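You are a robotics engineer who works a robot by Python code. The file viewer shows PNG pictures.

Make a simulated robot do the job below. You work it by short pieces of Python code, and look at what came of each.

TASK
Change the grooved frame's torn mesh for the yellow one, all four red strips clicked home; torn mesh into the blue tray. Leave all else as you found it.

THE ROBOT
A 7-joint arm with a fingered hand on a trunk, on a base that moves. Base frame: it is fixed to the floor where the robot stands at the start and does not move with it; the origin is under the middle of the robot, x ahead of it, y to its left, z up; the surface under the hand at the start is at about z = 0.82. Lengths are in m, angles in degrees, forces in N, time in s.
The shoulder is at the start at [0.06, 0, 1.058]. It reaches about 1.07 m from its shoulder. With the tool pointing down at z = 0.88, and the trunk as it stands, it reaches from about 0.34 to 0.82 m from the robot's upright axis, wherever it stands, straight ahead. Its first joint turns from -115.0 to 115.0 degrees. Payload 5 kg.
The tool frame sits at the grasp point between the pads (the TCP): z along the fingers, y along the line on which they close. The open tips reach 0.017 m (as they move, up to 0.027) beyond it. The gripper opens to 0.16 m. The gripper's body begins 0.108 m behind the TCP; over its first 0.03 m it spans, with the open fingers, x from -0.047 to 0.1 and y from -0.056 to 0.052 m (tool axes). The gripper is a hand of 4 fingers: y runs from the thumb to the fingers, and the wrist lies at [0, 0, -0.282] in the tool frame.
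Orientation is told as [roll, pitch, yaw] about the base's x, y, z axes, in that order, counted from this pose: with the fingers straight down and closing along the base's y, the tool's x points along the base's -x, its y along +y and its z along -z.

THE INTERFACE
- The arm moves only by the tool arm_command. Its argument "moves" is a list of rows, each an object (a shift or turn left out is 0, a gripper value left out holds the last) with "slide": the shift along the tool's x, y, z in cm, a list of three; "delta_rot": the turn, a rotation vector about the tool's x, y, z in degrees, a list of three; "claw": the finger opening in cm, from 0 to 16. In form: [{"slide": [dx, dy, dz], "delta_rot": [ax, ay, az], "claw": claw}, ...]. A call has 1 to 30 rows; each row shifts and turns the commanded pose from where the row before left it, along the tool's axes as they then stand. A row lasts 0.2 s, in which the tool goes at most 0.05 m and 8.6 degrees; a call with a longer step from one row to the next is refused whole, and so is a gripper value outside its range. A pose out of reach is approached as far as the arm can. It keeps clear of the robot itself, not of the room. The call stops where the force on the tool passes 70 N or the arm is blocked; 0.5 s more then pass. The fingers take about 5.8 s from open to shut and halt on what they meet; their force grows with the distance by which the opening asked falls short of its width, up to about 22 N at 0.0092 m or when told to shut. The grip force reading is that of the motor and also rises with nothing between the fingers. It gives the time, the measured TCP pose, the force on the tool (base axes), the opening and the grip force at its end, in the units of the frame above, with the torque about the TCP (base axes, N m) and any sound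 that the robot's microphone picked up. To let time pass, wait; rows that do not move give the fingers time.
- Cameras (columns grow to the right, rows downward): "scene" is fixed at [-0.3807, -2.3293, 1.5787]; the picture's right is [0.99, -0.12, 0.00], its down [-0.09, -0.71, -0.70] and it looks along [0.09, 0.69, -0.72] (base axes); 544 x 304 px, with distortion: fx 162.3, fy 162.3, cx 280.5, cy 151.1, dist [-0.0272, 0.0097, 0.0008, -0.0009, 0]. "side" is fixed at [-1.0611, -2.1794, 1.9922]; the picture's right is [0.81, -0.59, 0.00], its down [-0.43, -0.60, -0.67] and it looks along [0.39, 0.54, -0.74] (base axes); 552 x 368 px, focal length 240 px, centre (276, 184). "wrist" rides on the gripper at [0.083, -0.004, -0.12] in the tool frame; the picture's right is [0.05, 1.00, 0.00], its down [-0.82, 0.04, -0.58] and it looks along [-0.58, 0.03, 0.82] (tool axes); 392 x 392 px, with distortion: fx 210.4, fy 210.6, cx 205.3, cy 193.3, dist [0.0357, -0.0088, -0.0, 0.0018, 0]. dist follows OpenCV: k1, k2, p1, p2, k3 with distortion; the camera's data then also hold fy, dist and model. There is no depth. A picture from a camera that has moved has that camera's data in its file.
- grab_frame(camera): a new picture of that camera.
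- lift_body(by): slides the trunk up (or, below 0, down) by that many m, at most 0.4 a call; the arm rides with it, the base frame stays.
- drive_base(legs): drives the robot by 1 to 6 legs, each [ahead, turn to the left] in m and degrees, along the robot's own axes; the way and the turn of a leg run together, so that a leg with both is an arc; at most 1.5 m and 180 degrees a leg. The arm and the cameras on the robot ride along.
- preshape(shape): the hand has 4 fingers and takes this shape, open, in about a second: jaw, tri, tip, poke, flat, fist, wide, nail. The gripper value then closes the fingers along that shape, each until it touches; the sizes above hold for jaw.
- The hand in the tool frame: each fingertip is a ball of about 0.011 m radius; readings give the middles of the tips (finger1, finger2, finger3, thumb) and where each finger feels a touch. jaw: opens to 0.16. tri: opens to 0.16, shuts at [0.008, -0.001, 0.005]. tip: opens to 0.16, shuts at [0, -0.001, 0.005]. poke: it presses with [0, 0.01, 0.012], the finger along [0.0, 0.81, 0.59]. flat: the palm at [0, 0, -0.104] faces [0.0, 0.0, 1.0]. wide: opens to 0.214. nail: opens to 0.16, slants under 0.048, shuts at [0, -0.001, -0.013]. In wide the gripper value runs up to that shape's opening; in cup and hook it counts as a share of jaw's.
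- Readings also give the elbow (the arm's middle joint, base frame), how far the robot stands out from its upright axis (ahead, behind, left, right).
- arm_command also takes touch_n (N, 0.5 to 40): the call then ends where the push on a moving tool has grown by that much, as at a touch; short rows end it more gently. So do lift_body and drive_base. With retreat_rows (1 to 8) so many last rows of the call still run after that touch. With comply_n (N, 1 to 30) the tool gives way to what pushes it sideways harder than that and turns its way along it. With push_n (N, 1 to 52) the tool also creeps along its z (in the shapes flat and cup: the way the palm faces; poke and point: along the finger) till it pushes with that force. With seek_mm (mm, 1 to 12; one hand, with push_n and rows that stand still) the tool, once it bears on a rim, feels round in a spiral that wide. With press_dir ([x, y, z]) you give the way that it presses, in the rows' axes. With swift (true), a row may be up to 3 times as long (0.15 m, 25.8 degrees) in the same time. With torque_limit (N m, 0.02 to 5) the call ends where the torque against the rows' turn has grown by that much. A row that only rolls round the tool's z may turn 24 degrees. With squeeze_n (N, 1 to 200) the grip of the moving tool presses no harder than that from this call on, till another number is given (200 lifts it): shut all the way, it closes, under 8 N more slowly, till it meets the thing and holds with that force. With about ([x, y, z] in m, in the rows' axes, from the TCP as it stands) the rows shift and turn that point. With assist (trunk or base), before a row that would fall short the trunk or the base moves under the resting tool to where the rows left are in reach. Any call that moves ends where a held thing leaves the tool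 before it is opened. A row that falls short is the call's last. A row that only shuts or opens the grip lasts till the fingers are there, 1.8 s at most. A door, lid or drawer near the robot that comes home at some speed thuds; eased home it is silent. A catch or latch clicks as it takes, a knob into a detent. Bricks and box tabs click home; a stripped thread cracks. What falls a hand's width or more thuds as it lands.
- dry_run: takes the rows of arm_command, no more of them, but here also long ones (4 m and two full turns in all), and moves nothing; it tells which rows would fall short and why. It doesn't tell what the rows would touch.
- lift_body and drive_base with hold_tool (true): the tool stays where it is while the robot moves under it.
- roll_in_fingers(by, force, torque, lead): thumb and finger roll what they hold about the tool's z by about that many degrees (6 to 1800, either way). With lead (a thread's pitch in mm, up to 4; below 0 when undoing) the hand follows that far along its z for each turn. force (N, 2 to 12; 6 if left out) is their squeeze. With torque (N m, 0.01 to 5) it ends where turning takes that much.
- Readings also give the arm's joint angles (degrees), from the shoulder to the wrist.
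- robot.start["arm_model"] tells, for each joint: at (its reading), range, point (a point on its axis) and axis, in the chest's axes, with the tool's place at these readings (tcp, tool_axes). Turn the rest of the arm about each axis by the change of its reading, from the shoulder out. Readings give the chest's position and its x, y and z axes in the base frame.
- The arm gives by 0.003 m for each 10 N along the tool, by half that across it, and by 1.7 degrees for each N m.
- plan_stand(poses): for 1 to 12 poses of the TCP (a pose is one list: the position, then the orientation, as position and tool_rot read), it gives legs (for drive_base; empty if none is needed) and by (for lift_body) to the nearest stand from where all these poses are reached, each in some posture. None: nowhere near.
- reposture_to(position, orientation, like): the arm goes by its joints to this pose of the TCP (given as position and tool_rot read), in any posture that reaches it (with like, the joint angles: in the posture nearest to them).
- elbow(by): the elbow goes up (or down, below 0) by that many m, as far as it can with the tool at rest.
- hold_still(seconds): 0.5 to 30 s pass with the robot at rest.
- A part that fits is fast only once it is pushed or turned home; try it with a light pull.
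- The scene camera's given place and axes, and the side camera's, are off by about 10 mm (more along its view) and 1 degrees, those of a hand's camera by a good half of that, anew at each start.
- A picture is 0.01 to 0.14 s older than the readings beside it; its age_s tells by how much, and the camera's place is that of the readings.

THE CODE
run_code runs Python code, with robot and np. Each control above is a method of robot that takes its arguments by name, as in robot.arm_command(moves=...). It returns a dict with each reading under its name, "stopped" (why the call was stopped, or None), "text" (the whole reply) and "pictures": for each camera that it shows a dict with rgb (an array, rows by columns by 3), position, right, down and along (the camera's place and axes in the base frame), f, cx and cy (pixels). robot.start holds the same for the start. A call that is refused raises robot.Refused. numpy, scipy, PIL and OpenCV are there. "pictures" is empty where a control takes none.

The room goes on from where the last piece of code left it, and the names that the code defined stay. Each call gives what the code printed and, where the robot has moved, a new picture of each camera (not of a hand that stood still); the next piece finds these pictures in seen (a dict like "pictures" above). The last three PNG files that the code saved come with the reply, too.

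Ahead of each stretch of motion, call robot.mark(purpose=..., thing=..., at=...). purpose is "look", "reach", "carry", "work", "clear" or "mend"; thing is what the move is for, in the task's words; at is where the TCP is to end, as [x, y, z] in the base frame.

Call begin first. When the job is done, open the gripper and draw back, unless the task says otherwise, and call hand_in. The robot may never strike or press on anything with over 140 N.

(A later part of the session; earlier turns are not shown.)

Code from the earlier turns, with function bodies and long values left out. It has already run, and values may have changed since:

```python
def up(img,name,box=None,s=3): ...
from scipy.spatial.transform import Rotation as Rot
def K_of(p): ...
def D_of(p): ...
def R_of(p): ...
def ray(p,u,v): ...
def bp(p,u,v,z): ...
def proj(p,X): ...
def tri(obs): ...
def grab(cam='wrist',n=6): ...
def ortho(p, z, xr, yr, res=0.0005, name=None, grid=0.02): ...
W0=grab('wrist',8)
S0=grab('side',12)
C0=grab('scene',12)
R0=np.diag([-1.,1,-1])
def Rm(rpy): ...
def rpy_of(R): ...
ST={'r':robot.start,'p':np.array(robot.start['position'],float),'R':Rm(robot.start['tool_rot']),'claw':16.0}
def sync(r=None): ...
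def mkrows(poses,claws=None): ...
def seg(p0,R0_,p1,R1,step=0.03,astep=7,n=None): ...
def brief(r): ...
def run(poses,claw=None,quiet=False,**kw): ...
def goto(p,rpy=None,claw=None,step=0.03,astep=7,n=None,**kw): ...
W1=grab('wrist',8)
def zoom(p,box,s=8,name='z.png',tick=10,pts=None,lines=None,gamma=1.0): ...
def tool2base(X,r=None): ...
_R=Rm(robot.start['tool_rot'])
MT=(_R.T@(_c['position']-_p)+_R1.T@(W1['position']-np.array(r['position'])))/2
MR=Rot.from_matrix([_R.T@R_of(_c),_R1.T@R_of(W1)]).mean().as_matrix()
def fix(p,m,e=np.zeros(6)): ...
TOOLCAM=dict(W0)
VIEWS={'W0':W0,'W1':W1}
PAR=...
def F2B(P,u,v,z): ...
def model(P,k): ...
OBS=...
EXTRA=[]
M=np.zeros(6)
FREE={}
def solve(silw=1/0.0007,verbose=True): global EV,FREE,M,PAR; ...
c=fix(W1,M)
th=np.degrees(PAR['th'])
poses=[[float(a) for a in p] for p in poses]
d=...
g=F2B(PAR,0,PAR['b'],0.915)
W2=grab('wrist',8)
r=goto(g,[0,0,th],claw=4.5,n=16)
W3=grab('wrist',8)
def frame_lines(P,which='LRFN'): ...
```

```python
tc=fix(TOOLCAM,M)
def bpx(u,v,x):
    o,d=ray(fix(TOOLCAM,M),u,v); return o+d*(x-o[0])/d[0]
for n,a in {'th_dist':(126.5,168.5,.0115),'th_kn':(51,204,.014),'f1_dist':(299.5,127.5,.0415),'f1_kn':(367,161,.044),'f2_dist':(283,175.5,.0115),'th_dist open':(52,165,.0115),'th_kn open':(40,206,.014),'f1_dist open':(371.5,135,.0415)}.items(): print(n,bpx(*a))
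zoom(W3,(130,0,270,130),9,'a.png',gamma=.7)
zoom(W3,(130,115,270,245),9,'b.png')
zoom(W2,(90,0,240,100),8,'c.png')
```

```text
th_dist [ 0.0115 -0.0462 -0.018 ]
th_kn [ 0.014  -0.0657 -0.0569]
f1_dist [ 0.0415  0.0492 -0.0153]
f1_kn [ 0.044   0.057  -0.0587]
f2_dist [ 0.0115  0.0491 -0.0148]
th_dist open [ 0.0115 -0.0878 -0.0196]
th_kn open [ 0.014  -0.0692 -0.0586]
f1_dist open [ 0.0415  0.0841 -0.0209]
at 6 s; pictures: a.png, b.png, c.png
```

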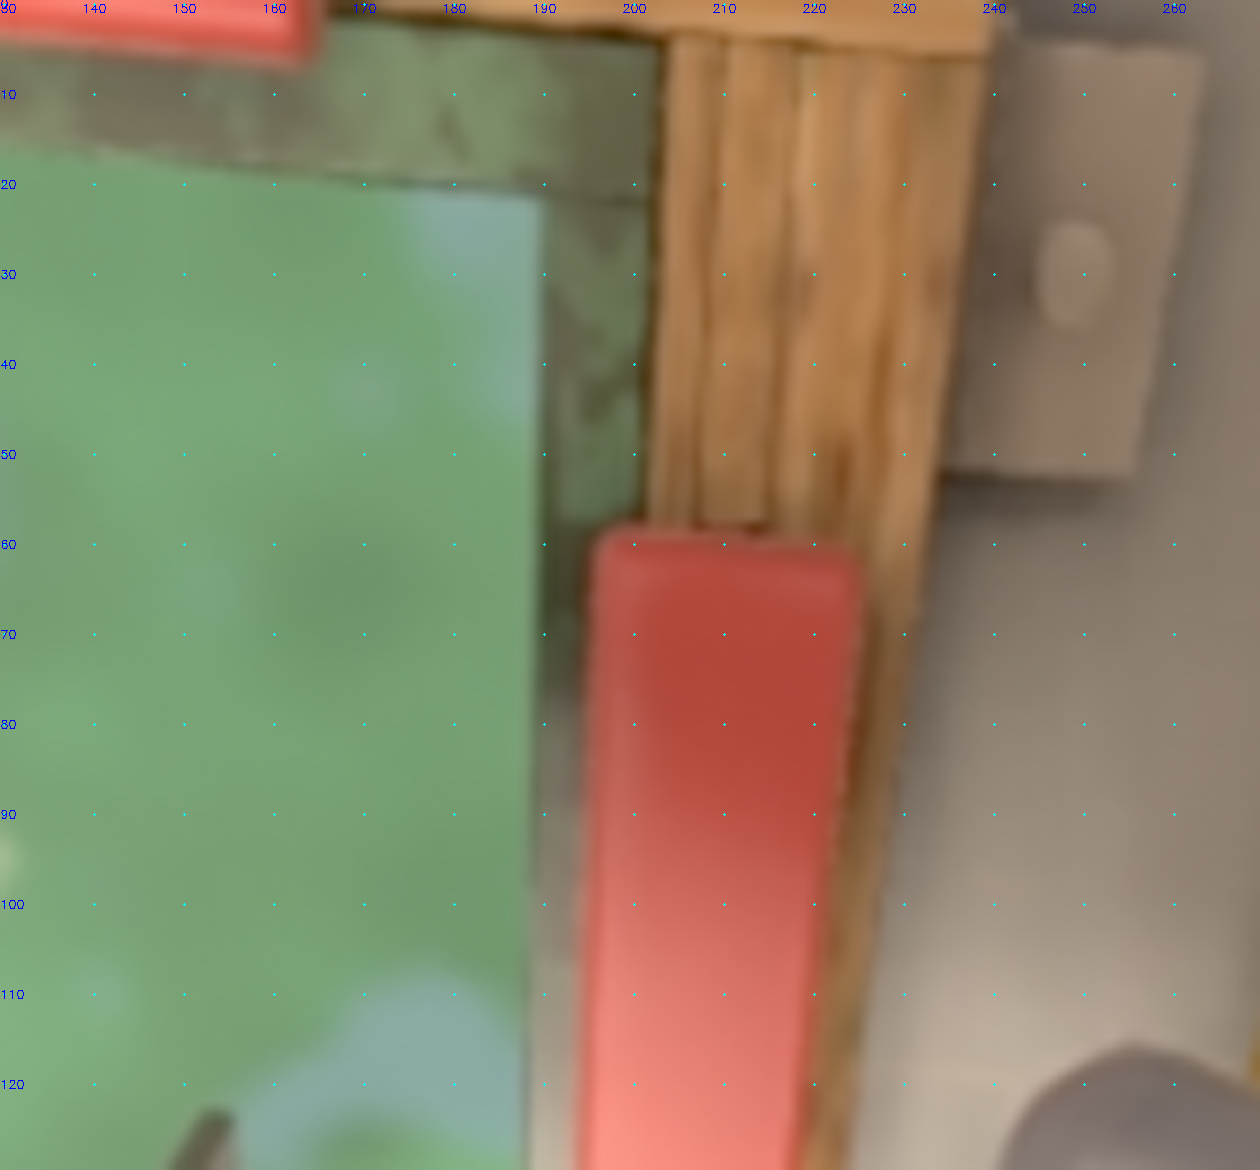

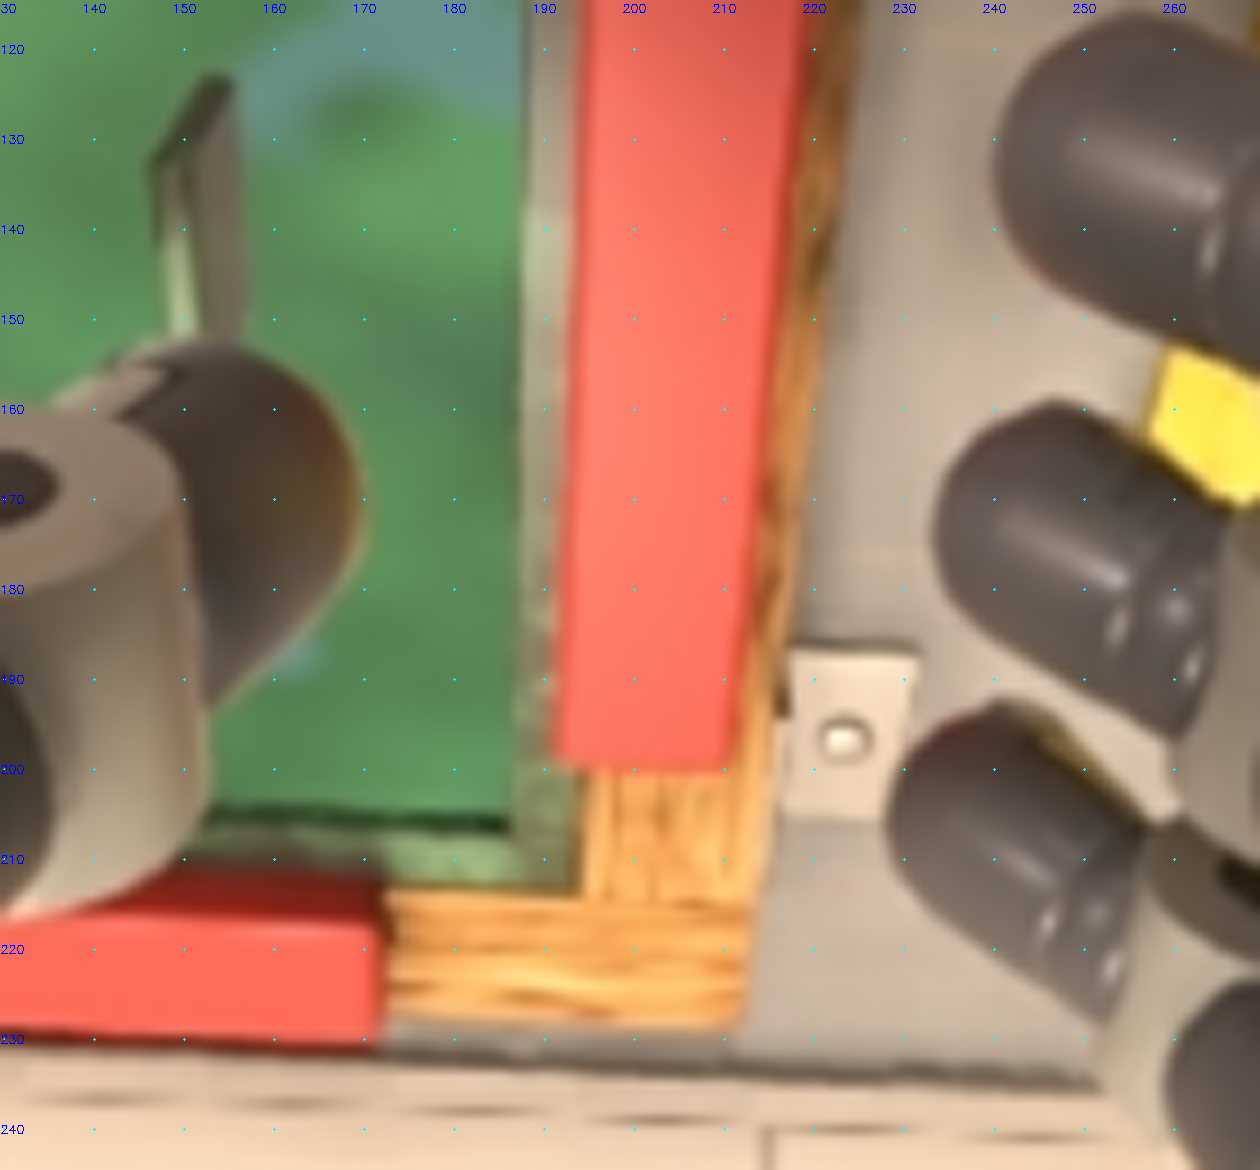

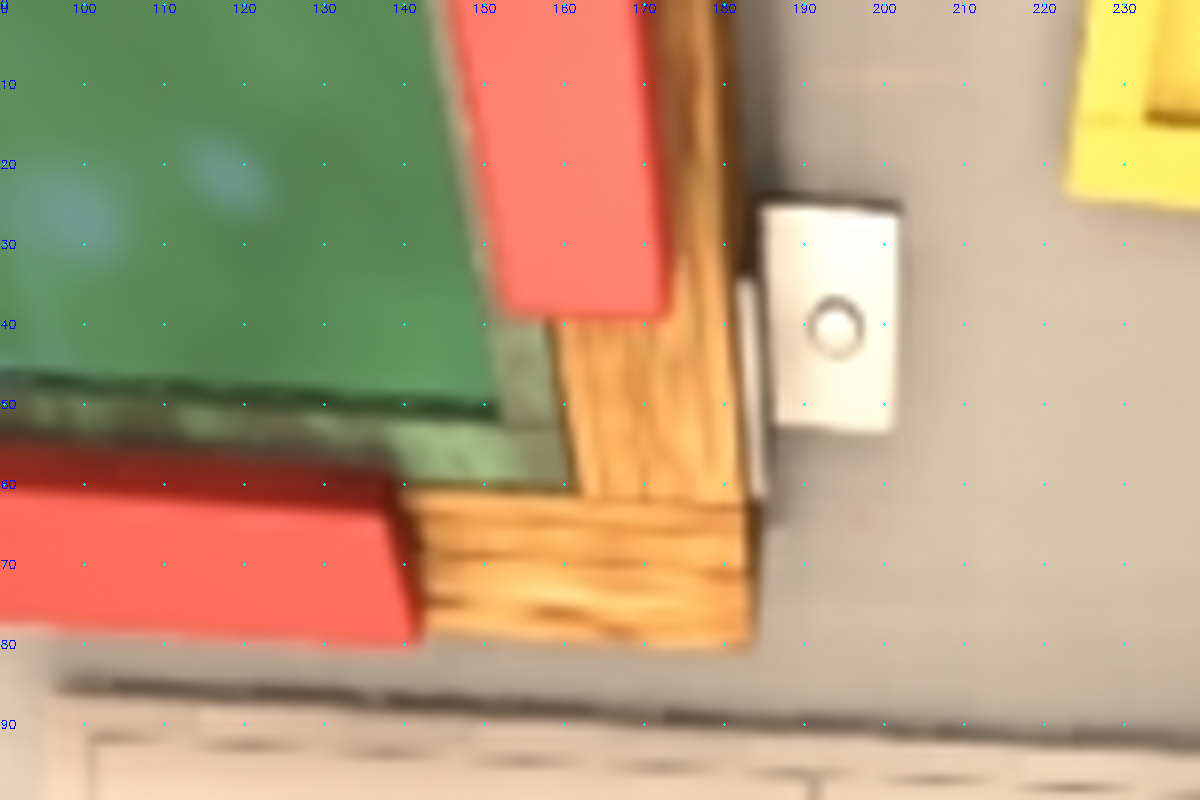

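```python
VIEWS.update(W2=W2,W3=W3)
OBS+=[('W3',('L',-1,-1),195.6,58),('W3',('L',-1,1),225.8,60.3),('W3',('L',1,-1),191,199.9),('W3',('L',1,1),211.1,200.6),('W3',('re',-1,1),203.7,3),('W3',('N',1,1),164.5,7.3),
('W3',('re',1,1),194,214.2),('W3',('fr',1,1),212.2,229.1),('W3',('F',-1,1),171.7,217.2),('W3',('F',1,1),172,230.7),('W3','screw',223.3,196.6),('W3','tabbot',153.8,122.8),('W3','tabtop',148,132.2),
('W2',('L',1,-1),152.3,38.7),('W2',('L',1,1),173.3,39.7),('W2',('re',1,1),162.2,61.5),('W2',('fr',1,1),183.5,81),('W2',('F',-1,1),137.3,63.6),('W2',('F',1,1),142,80.5),('W2','screw',194,40.6),('W2','ycorner',222.6,24),('W2','blob',118.5,21.8),('W2','poster',100.8,91.8)]
solve(1e-3); solve(1/0.0015)
def B2F(X,P=None):
    P=P or PAR; c,s=np.cos(P['th']),np.sin(P['th']); d=np.array(X)[:2]-[P['cx'],P['cy']]; return np.array([c*d[0]+s*d[1],-s*d[0]+c*d[1],X[2]])
def cam(k): return fix(VIEWS[k],M,EV[k])
for k in FREE: print(k,B2F(FREE[k]))
for u,v in [(207,57),(215,57.5)]: print(B2F(bp(cam('W3'),u,v,PAR['zf'])))
print(EV)
```

```text
mount [ 0.0033  0.012  -0.0023] [-0.5308  0.4588 -0.596 ] sd [0.0055 0.0021 0.0015] [0.2513 0.217  0.218 ]
{'cx': (0.5734, 0.0026), 'cy': (0.2001, 0.0058), 'th': (0.1337, 0.0037), 'A': (0.1192, 0.0007), 'B': (0.1492, 0.0008), 'zf': (0.8507, 0.002), 'zs': (0.8626, 0.002), 'w': (0.0109, 0.0001), 'Ll': (0.0994, 0.0006), 'Ls': (0.0645, 0.0004), 'a': (0.1017, 0.0006), 'b': (0.1323, 0.0007), 'ra': (0.0954, 0.0006), 'rb': (0.1251, 0.0007), 'sL': (-0.0006, 0.0002), 'sR': (-0.0, 0.001), 'sF': (-0.0, 0.0005), 'sN': (0.0006, 0.0004)} th 7.661200562259969
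{'blob': [0.6187, 0.2941, 0.8503], 'poster': [0.7259, 0.245, 0.8351], 'screw': [0.6365, 0.3719, 0.8247], 'tabbot': [0.5493, 0.2826, 0.8511], 'tabtop': [0.5497, 0.2824, 0.8742], 'tabtopfar': [0.5747, 0.2864, 0.8737], 'ycorner': [0.6132, 0.4013, 0.8259]}
rms 0.2091591512007747 []
sil mm [-3.  -3.3 -3.1 -2.8 -2.5 -2.7 -3.4 -3.5 -3.1 -2.6 -3.5 -3.6 -3.5  3.4
  3.   2.5  1.6  0.6]
mount [-0.0003  0.0108 -0.0028] [-0.5385  0.4234 -0.6698] sd [0.0009 0.0009 0.001 ] [0.2382 0.2083 0.192 ]
{'cx': (0.5731, 0.0014), 'cy': (0.1958, 0.0011), 'th': (0.1343, 0.0033), 'A': (0.1194, 0.0006), 'B': (0.1495, 0.0007), 'zf': (0.8499, 0.0014), 'zs': (0.8619, 0.0014), 'w': (0.0109, 0.0001), 'Ll': (0.0996, 0.0005), 'Ls': (0.0646, 0.0004), 'a': (0.1019, 0.0005), 'b': (0.1326, 0.0007), 'ra': (0.0956, 0.0005), 'rb': (0.1254, 0.0006), 'sL': (-0.0006, 0.0002), 'sR': (-0.0, 0.001), 'sF': (-0.0, 0.0005), 'sN': (0.0006, 0.0004)} th 7.69318606158581
{'blob': [0.6185, 0.29, 0.8495], 'poster': [0.7258, 0.2409, 0.8344], 'screw': [0.6362, 0.3679, 0.824], 'tabbot': [0.5489, 0.2786, 0.8506], 'tabtop': [0.5494, 0.2784, 0.8736], 'tabtopfar': [0.5746, 0.2823, 0.8728], 'ycorner': [0.613, 0.3973, 0.825]}
rms 0.21174208742103037 []
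sil mm [ 0.   0.2  0.3  0.2 -0.1  0.3  0.1 -0.2 -0.8  0.4 -0.  -0.4 -1.1 -0.2
 -0.   0.3  0.3  0.6]
blob [0.0577 0.0873 0.8495]
poster [0.1574 0.0243 0.8344]
screw [0.0856 0.1621 0.824 ]
tabbot [-0.0129  0.0853  0.8506]
tabtop [-0.0125  0.0851  0.8736]
tabtopfar [0.0131 0.0856 0.8728]
ycorner [0.0666 0.1943 0.825 ]
[-0.0657  0.1299  0.8499]
[-0.0658  0.136   0.8499]
{'W0': array([ 0.0001,  0.0002,  0.0001, -0.0014,  0.0009, -0.0007]), 'W1': array([-0.0001,  0.0001, -0.0002, -0.0001, -0.0001, -0.0003]), 'W2': array([ 0.0001, -0.    ,  0.    ,  0.0002,  0.0004,  0.0003]), 'W3': array([-0.0001, -0.0001,  0.0001,  0.0008, -0.0009,  0.0007])}
at 6 s; pictures: none, as the robot has not moved
```

```python
def tcp_from_cam(p):
    R=Rot.from_matrix(R_of(p)).as_matrix()@MR.T; return np.array(p['position'])-R@MT, R
for p in (r['pictures']['wrist'],W3,seen['wrist'],grab('wrist',1)):
    a,b=tcp_from_cam(p); print(a,rpy_of(b),p['position'])
print(r['position'],r['tool_rot'],ST['p'],rpy_of(ST['R']))
c=r['pictures']['wrist'];_R=Rm(r['tool_rot']); print(_R.T@(c['position']-np.array(r['position'])),MT)
print(W0['position'],robot.start['pictures']['wrist']['position'])
d=robot.dry_run(moves=[{'slide':[0,0,0]}]); print(d)
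```

```text
Traceback (most recent call last):
  File "code13", line 4, in <module>
    for p in (r['pictures']['wrist'],W3,seen['wrist'],grab('wrist',1)):
              ~~~~~~~~~~~~~^^^^^^^^^
KeyError: 'wrist'
at 6 s; pictures: none, as the robot has not moved
```

```python
for p in (W3,grab('wrist',1),W2,W1,W0):
    a,b=tcp_from_cam(p); print(a,rpy_of(b),p['position'])
print(r['position'],r['tool_rot'],ST['p'],rpy_of(ST['R']))
_R=Rm(r['tool_rot']); print(_R.T@(W3['position']-np.array(r['position'])),MT)
print(W0['position'],robot.start['pictures']['wrist']['position'])
d=robot.dry_run(moves=[{'slide':[0,0,0]}]); print(d)
```

```text
[0.5552 0.3267 0.9163] [0.0828 0.0928 7.7218] [0.4734 0.3113 1.0359]
[0.5552 0.3267 0.9163] [0.0828 0.0928 7.7218] [0.4734 0.3113 1.0359]
[0.6054 0.3825 1.0219] [ -0.12   -29.9478   6.3292] [0.4748 0.3642 1.0838]
[0.5108 0.3806 1.0196] [ -0.2265 -29.7461   6.1115] [0.3803 0.363  1.082 ]
[0.4218 0.3442 1.0539] [-0.029   0.0464 -0.097 ] [0.3386 0.3403 1.1734]
[0.5552, 0.3284, 0.9147] [0.1, 0.2, 7.7] [0.5532 0.3263 0.915 ] [0.     0.     7.7278]
[ 0.0838 -0.0058 -0.1209] [ 0.0833 -0.0041 -0.1195]
[0.3386 0.3403 1.1734] [0.3386 0.3403 1.1734]
{'stopped': None, 'text': 'every row is in reach\nfingertips at the last pose, as now bent (base frame): [[0.52, 0.355, 0.909], [0.55, 0.359, 0.909], [0.58, 0.363, 0.909], [0.559, 0.292, 0.911]]', 'every row is in reach': '', 'fingertips at the last pose, as now bent (base frame)': [[0.52, 0.355, 0.909], [0.55, 0.359, 0.909], [0.58, 0.363, 0.909], [0.559, 0.292, 0.911]], 'pictures': {}}
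at 6 s; pictures: scene, wrist, side
```

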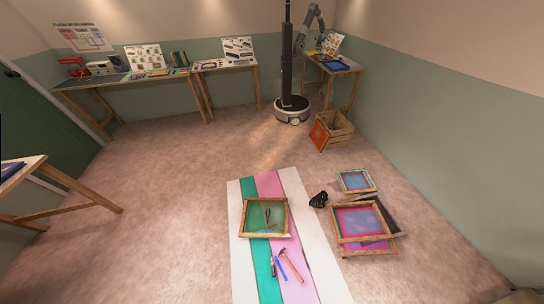

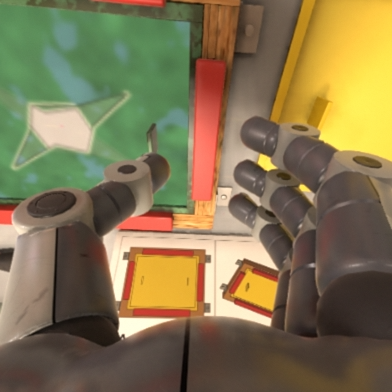

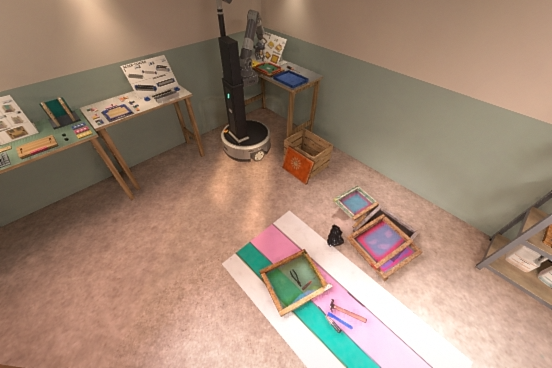

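```python
MT=np.array([0.0834,-0.00426,-0.12]); MR=Rot.from_matrix(R0.T@R_of(W0)).as_matrix()
TOOLCAM['position']=MT; TOOLCAM['right'],TOOLCAM['down'],TOOLCAM['along']=MR.T
solve(1/0.0015,False); th=np.degrees(PAR['th']); print(PAR['cx'],PAR['cy'],th,PAR['zf'])
def meas(): return tcp_from_cam(robot.grab_frame(camera='wrist')['pictures']['wrist'])
def sync(r=None): ST['p'],ST['R']=meas()
def brief(r):
    p,R=meas()
    skip=('elbow','trunk','robot x','stands','chest','shape','position','tool_rot','joint','clock','wrist_','gripper_')
    print('t',r['clock'],'tcp',p,'uvz',B2F(p),'rpy',rpy_of(R).round(2),'F',r['wrist_force'],'T',r['wrist_torque'],'w',r['gripper_width'],'gf',r['gripper_force'])
    print('   '+'\n   '.join(l for l in r['text'].split('\n') if not l.startswith(skip)))
def mark(purpose,thing,at): robot.mark(purpose=purpose,thing=thing,at=[round(float(a),4) for a in at])
sync()
g=F2B(PAR,-0.024,PAR['b']+0.0007,0.862)
mark('reach','left short red strip',g)
r=goto(g+[0,0,0.024],[3.7,0,th],claw=3.3,n=3)
r=goto(g,n=6,touch_n=2.5)
W4=grab()
zoom(fix(W4,M),(80,0,330,290),4,'a.png',20,pts=tool2base(r['fingertips']))
```

```text
0.5730881509254169 0.19613614021930378 7.699395969697419 0.8497322454021886
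t 7.3 tcp [0.5314 0.3238 0.8847] uvz [-0.0242  0.1321  0.8847] rpy [ 3.81 -0.12  7.82] F [0.1, 0.1, 0.2] T [0.02, -0.04, -0.02] w 0.0349 gf 0.1
   fingertips: [[0.0301, 0.0261, 0.006], [-0.0004, 0.0258, 0.0057], [-0.0303, 0.0257, 0.0067], [0.0011, -0.0286, 0.0043]]
t 9.0 tcp [0.5305 0.3251 0.8686] uvz [-0.0249  0.1335  0.8686] rpy [3.68 0.01 7.82] F [-0.4, -0.4, 1.5] T [-0.06, -0.01, -0.01] w 0.0333 gf 0.1
   fingertips: [[0.0302, 0.0265, 0.0067], [0.0, 0.0266, 0.0068], [-0.0304, 0.0267, 0.0067], [0.0011, -0.0286, 0.0043]]
   touch: [-, -, -, [-0.0001, -0.0328, 0.0186]]
   stopped in row 6: the force on the tool changed by as much as was asked; the commanded pose now lies on the row's line, as far along as the tool got
at 9 s; pictures: scene, wrist, side, a.png
```

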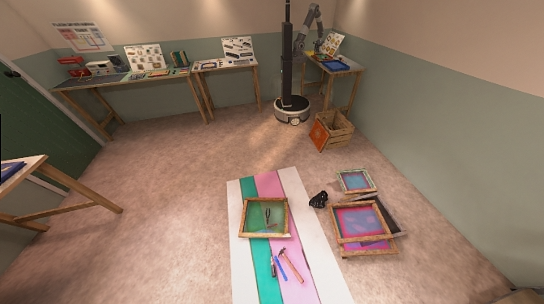

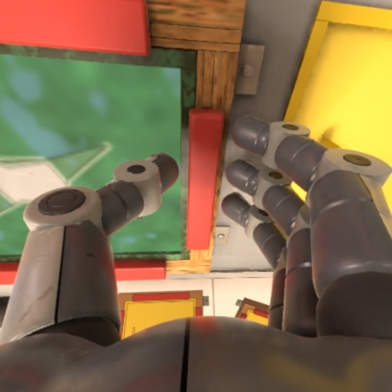

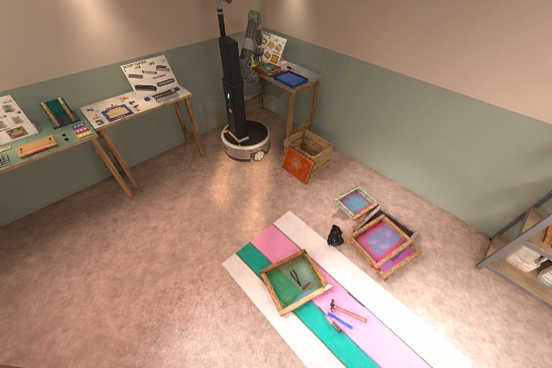

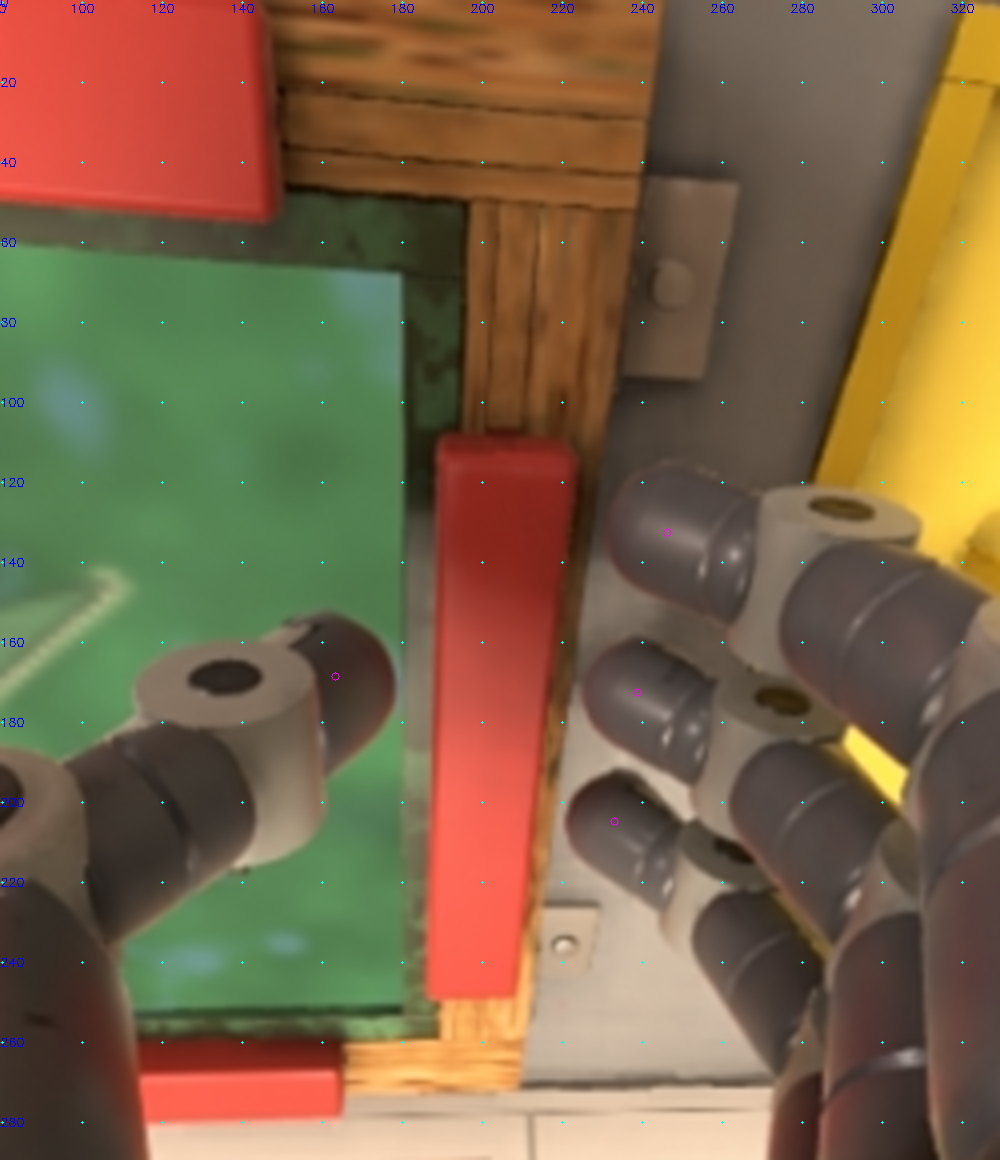

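```python
g=F2B(PAR,-0.0245,PAR['b']+0.0005,0.8657)
mark('reach','left short red strip',g)
r=goto(g,[-1,0,th],claw=2.8,n=2)
r=run([(ST['p'],ST['R'])]*6,claw=0.8,push_n=4)
W5=grab()
zoom(fix(W5,M),(120,20,280,290),5,'a.png',10,pts=tool2base(r['fingertips']))
```

```text
t 9.8 tcp [0.5305 0.3235 0.8665] uvz [-0.0252  0.1319  0.8665] rpy [-0.93 -0.1   7.6 ] F [-0.5, -0.5, 2.6] T [-0.04, -0.03, -0.02] w 0.0276 gf 0.0
   fingertips: [[0.03, 0.0249, 0.007], [0.0003, 0.0253, 0.0066], [-0.0298, 0.0248, 0.0069], [-0.0001, -0.0257, 0.0039]]
   touch: [-, -, -, [0.0023, -0.0291, 0.0182]]
t 12.4 tcp [0.5315 0.3238 0.8634] uvz [-0.0241  0.1321  0.8634] rpy [-0.85 -0.23  7.58] F [-0.4, 2.3, 5.4] T [0.02, 0.0, -0.01] w 0.0184 gf 21.5
   mean force: [0.01, 1.92, 3.96]
   fingertips: [[0.0301, 0.0219, 0.006], [0.0003, 0.0209, 0.0059], [-0.0296, 0.0213, 0.0069], [-0.0003, -0.0189, 0.0027]]
   touch: [[0.0306, 0.0141, 0.0096], [-0.0004, 0.0134, 0.0093], [-0.032, 0.0139, 0.0095], [0.0015, -0.0114, 0.0083]]
at 12 s; pictures: scene, wrist, side, a.png
```

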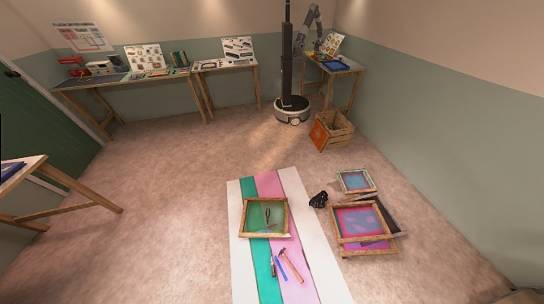

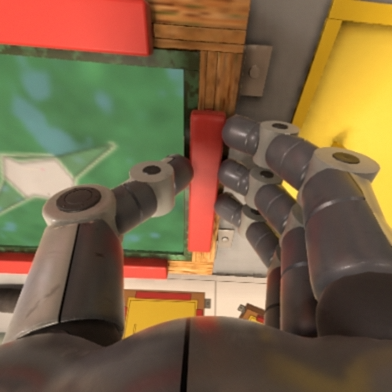

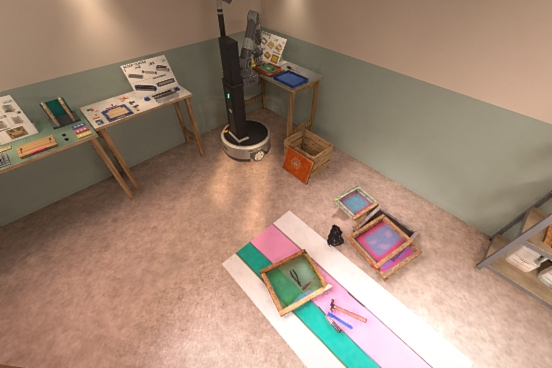

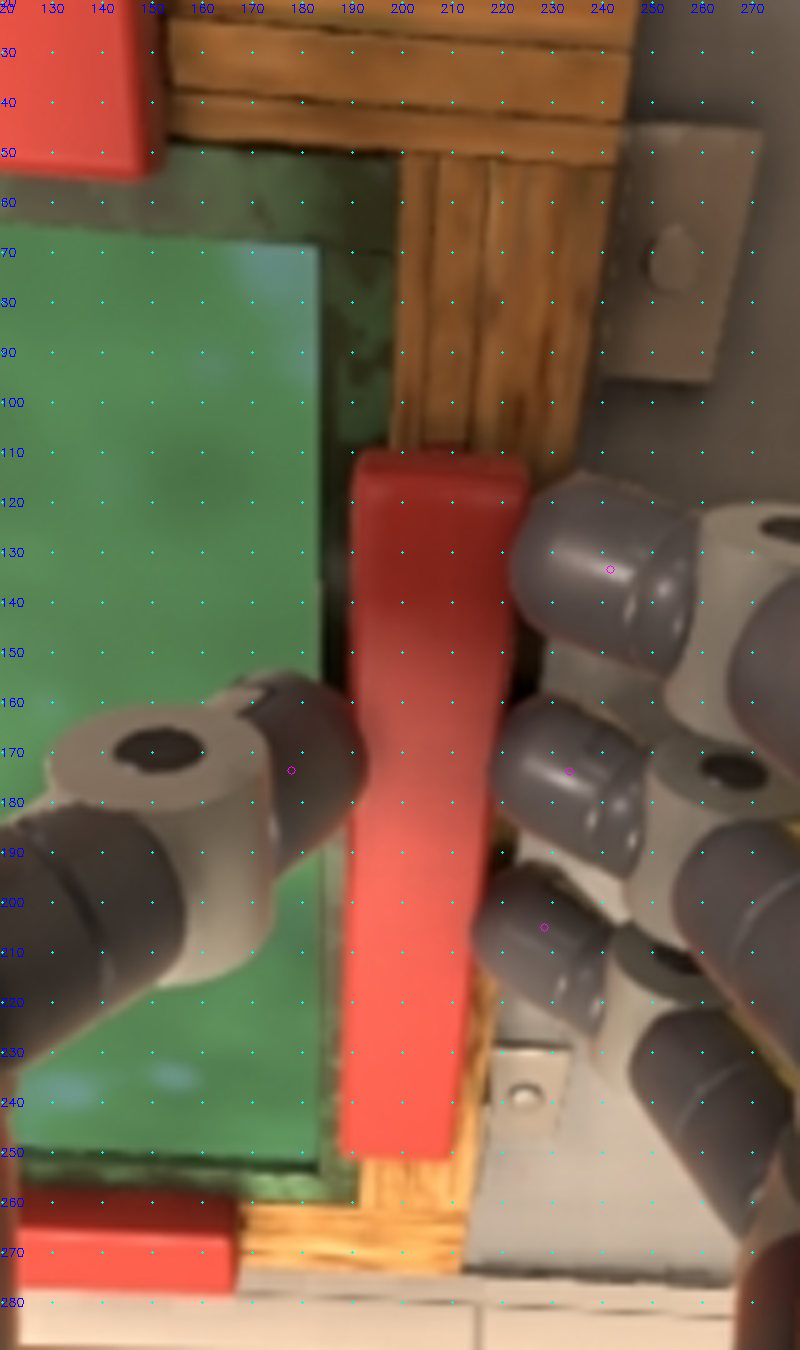

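```python
GR={'L':meas()}
g=ST['p']+[0,0,0.022]
mark('work','left short red strip',g)
r=goto(g,n=10)
W6=grab()
zoom(fix(W6,M),(120,20,280,290),5,'a.png',10,pts=tool2base(r['fingertips']))
```

```text
t 14.8 tcp [0.5325 0.3224 0.8843] uvz [-0.0233  0.1305  0.8843] rpy [-0.82 -0.25  7.5 ] F [0.2, 0.0, 0.4] T [-0.02, 0.01, 0.04] w 0.0176 gf 21.5
   fingertips: [[0.0301, 0.02, 0.0066], [0.0003, 0.0209, 0.0059], [-0.0296, 0.0213, 0.0069], [-0.0003, -0.0189, 0.0027]]
   touch: [[0.0298, 0.0114, 0.0059], [-0.0001, 0.0124, 0.0061], [-0.03, 0.0117, 0.0074], [0.0006, -0.0098, 0.0043]]
   heard: pop
at 15 s; pictures: scene, wrist, side, a.png
```

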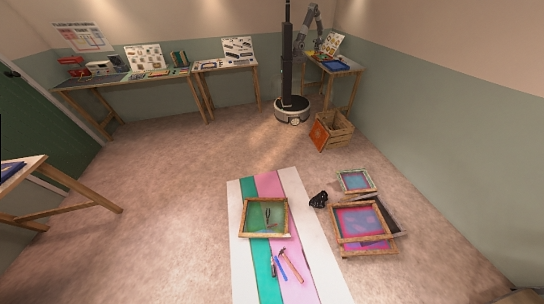

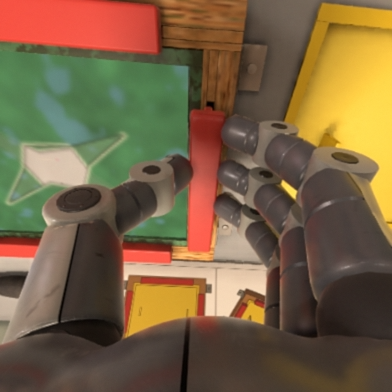

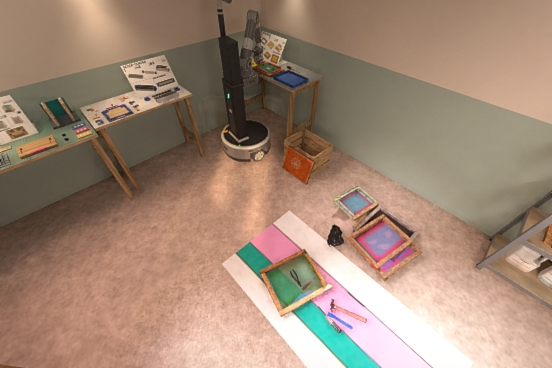

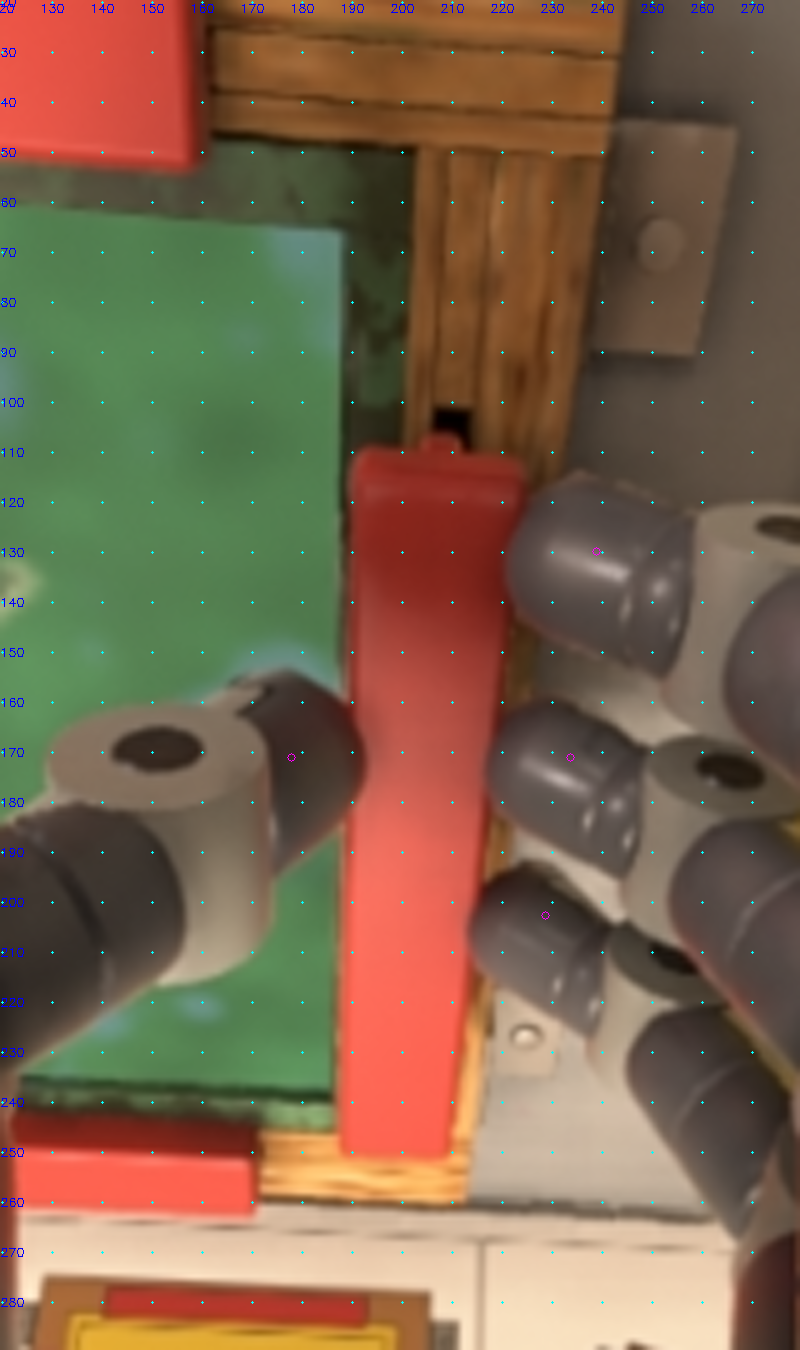

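```python
zoom(W6,(180,90,240,130),18,'a.png',5,gamma=.7)
zoom(W5,(135,20,280,125),8,'b.png',10,gamma=.7)
zoom(W5,(135,220,250,290),10,'c.png',10)
```

```text
at 15 s; pictures: a.png, b.png, c.png
```

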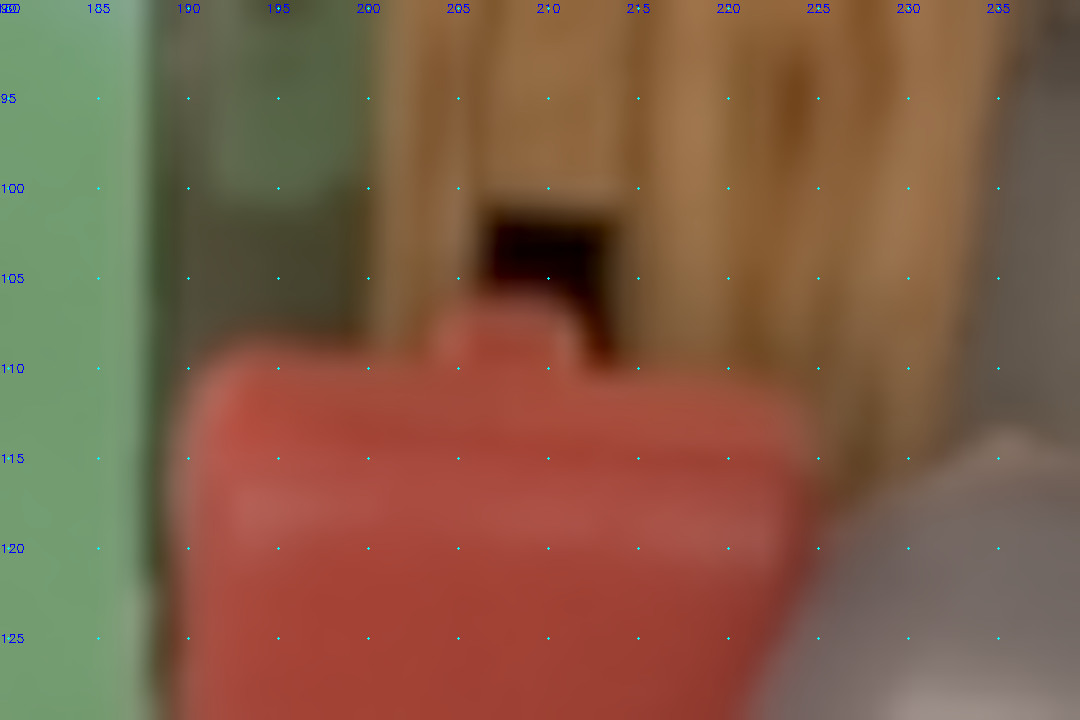

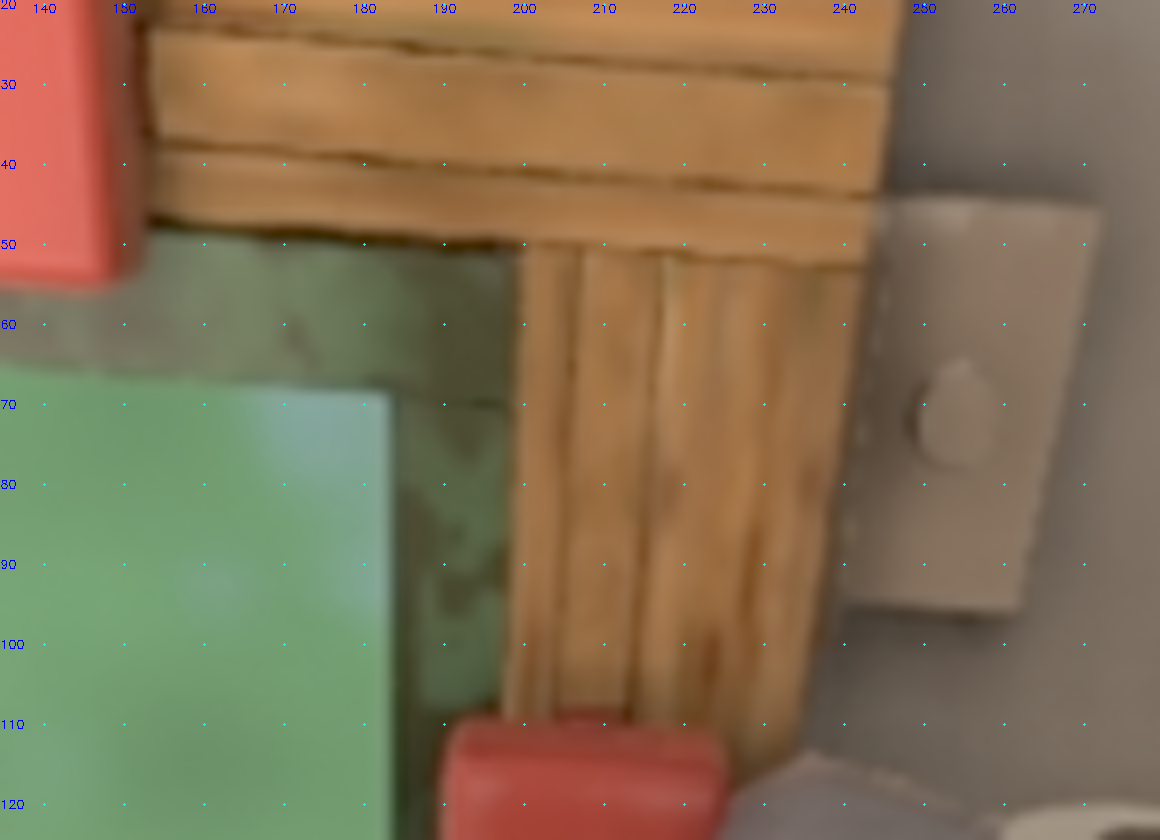

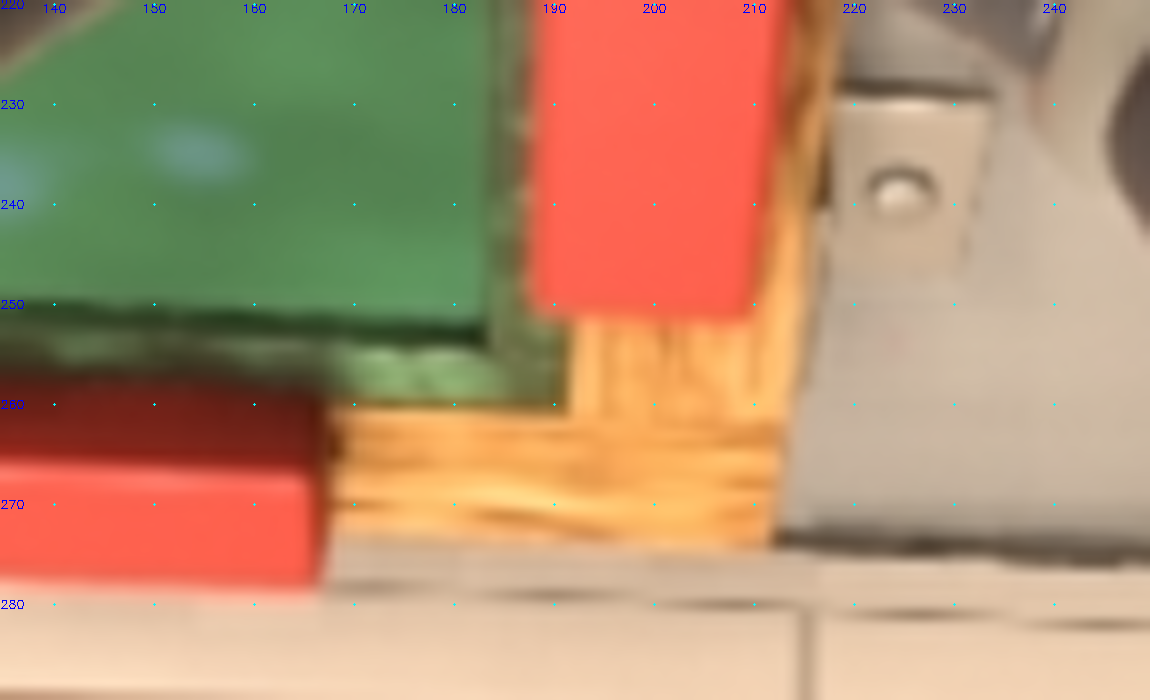

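```python
VIEWS.update(W5=W5)
OBS+=[('W5',('re',-1,1),199.7,49.6),('W5',('re',1,1),191.5,261.3),('W5',('fr',1,1),211.8,274.5),('W5',('L',1,-1),187.3,250.8),('W5',('L',1,1),209.7,251.8),('W5',('F',-1,1),166,266.5),('W5',('F',1,1),166.3,278.8),('W5',('N',1,1),149.3,55.8),('W5','screw',224.7,239.2),('W5','blob',154.7,234.8)]
EXTRA.append(lambda P,F:(P['zf']-0.85)/0.001)
solve(1/0.0015)
th=np.degrees(PAR['th'])
def arc(p1,R1,h,step=0.035,astep=7.5,lead=(1,1),nmin=0):
    # smooth lift - travel - lower; h: top height
    p0,Ra=ST['p'],ST['R']; p1=np.array(p1,float)
    t=np.linspace(0,1,400); s=t*t*(3-2*t)
    c=(h-0.125*(p0[2]+p1[2]))/0.75
    z=(1-t)**3*p0[2]+3*t*(1-t)*c+t**3*p1[2]
    P=p0+(p1-p0)*s[:,None]; P[:,2]=z
    rv=Rot.from_matrix(Ra.T@R1).as_rotvec(); ang=np.degrees(np.linalg.norm(rv))
    cost=np.concatenate([[0],np.cumsum(np.maximum(np.linalg.norm(np.diff(P,axis=0),axis=1)/step,np.diff(s)*ang/astep))])
    n=max(nmin,int(np.ceil(cost[-1]))); idx=np.searchsorted(cost,np.arange(1,n+1)/n*cost[-1]-1e-9).clip(0,399); idx[-1]=399
    return [(P[i],Ra@Rot.from_rotvec(rv*s[i]).as_matrix()) for i in idx]
def Rz(a): return Rot.from_euler('z',a,degrees=True).as_matrix()
g=F2B(PAR,0.108,0.283,0.8417)
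mark('carry','left short red strip',g)
path=arc(g+[0,0,0.018],Rz(-90)@GR['L'][1],0.92)
print(robot.dry_run(moves=mkrows(path))['text'])
r=run(path)
W7=grab()
zoom(fix(W7,M),(0,0,392,392),3,'a.png',20,lines=frame_lines(PAR,'RFN'))
```

```text
mount [-0.      0.0103 -0.0034] [-0.636   0.3785 -0.6438] sd [0.0008 0.0007 0.0009] [0.1805 0.1848 0.1593]
{'cx': (0.5729, 0.0011), 'cy': (0.1954, 0.0009), 'th': (0.1334, 0.0032), 'A': (0.1196, 0.0005), 'B': (0.1499, 0.0005), 'zf': (0.8495, 0.0008), 'zs': (0.8611, 0.0008), 'w': (0.0109, 0.0001), 'Ll': (0.0998, 0.0005), 'Ls': (0.0649, 0.0003), 'a': (0.1024, 0.0004), 'b': (0.1329, 0.0005), 'ra': (0.0957, 0.0004), 'rb': (0.1258, 0.0005), 'sL': (-0.0006, 0.0002), 'sR': (0.0, 0.001), 'sF': (-0.0, 0.0004), 'sN': (0.0004, 0.0004)} th 7.640584710978676
{'blob': [0.618, 0.2903, 0.8495], 'poster': [0.7262, 0.2405, 0.8339], 'screw': [0.6354, 0.3678, 0.8249], 'tabbot': [0.5487, 0.2784, 0.8499], 'tabtop': [0.5492, 0.2782, 0.873], 'tabtopfar': [0.5747, 0.2821, 0.872], 'ycorner': [0.6131, 0.3974, 0.8245]}
rms 0.2403538847804653 []
sil mm [-0.3  0.   0.2  0.2 -0.   0.1 -0.1 -0.3 -0.8  0.3 -0.1 -0.5 -1.2 -1.
 -0.6  0.   0.4  1. ]
every row is in reach
fingertips at the last pose, as now bent (base frame): [[0.658, 0.523, 0.852], [0.663, 0.493, 0.853], [0.667, 0.464, 0.853], [0.623, 0.488, 0.856]]
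t 18.1 tcp [0.6404 0.4905 0.8573] uvz [0.1061 0.2835 0.8573] rpy [ -1.13  -0.42 -82.34] F [0.1, 0.0, -0.4] T [0.01, 0.0, 0.01] w 0.0165 gf 21.3
   fingertips: [[0.0301, 0.02, 0.0066], [-0.0001, 0.0202, 0.0057], [-0.0301, 0.0203, 0.0057], [0.0004, -0.0194, 0.0044]]
   touch: [[0.0313, 0.0103, 0.0074], [-0.0005, 0.0119, 0.007], [-0.0304, 0.0118, 0.0066], [0.0002, -0.0111, 0.0063]]
at 18 s; pictures: scene, wrist, side, a.png
```

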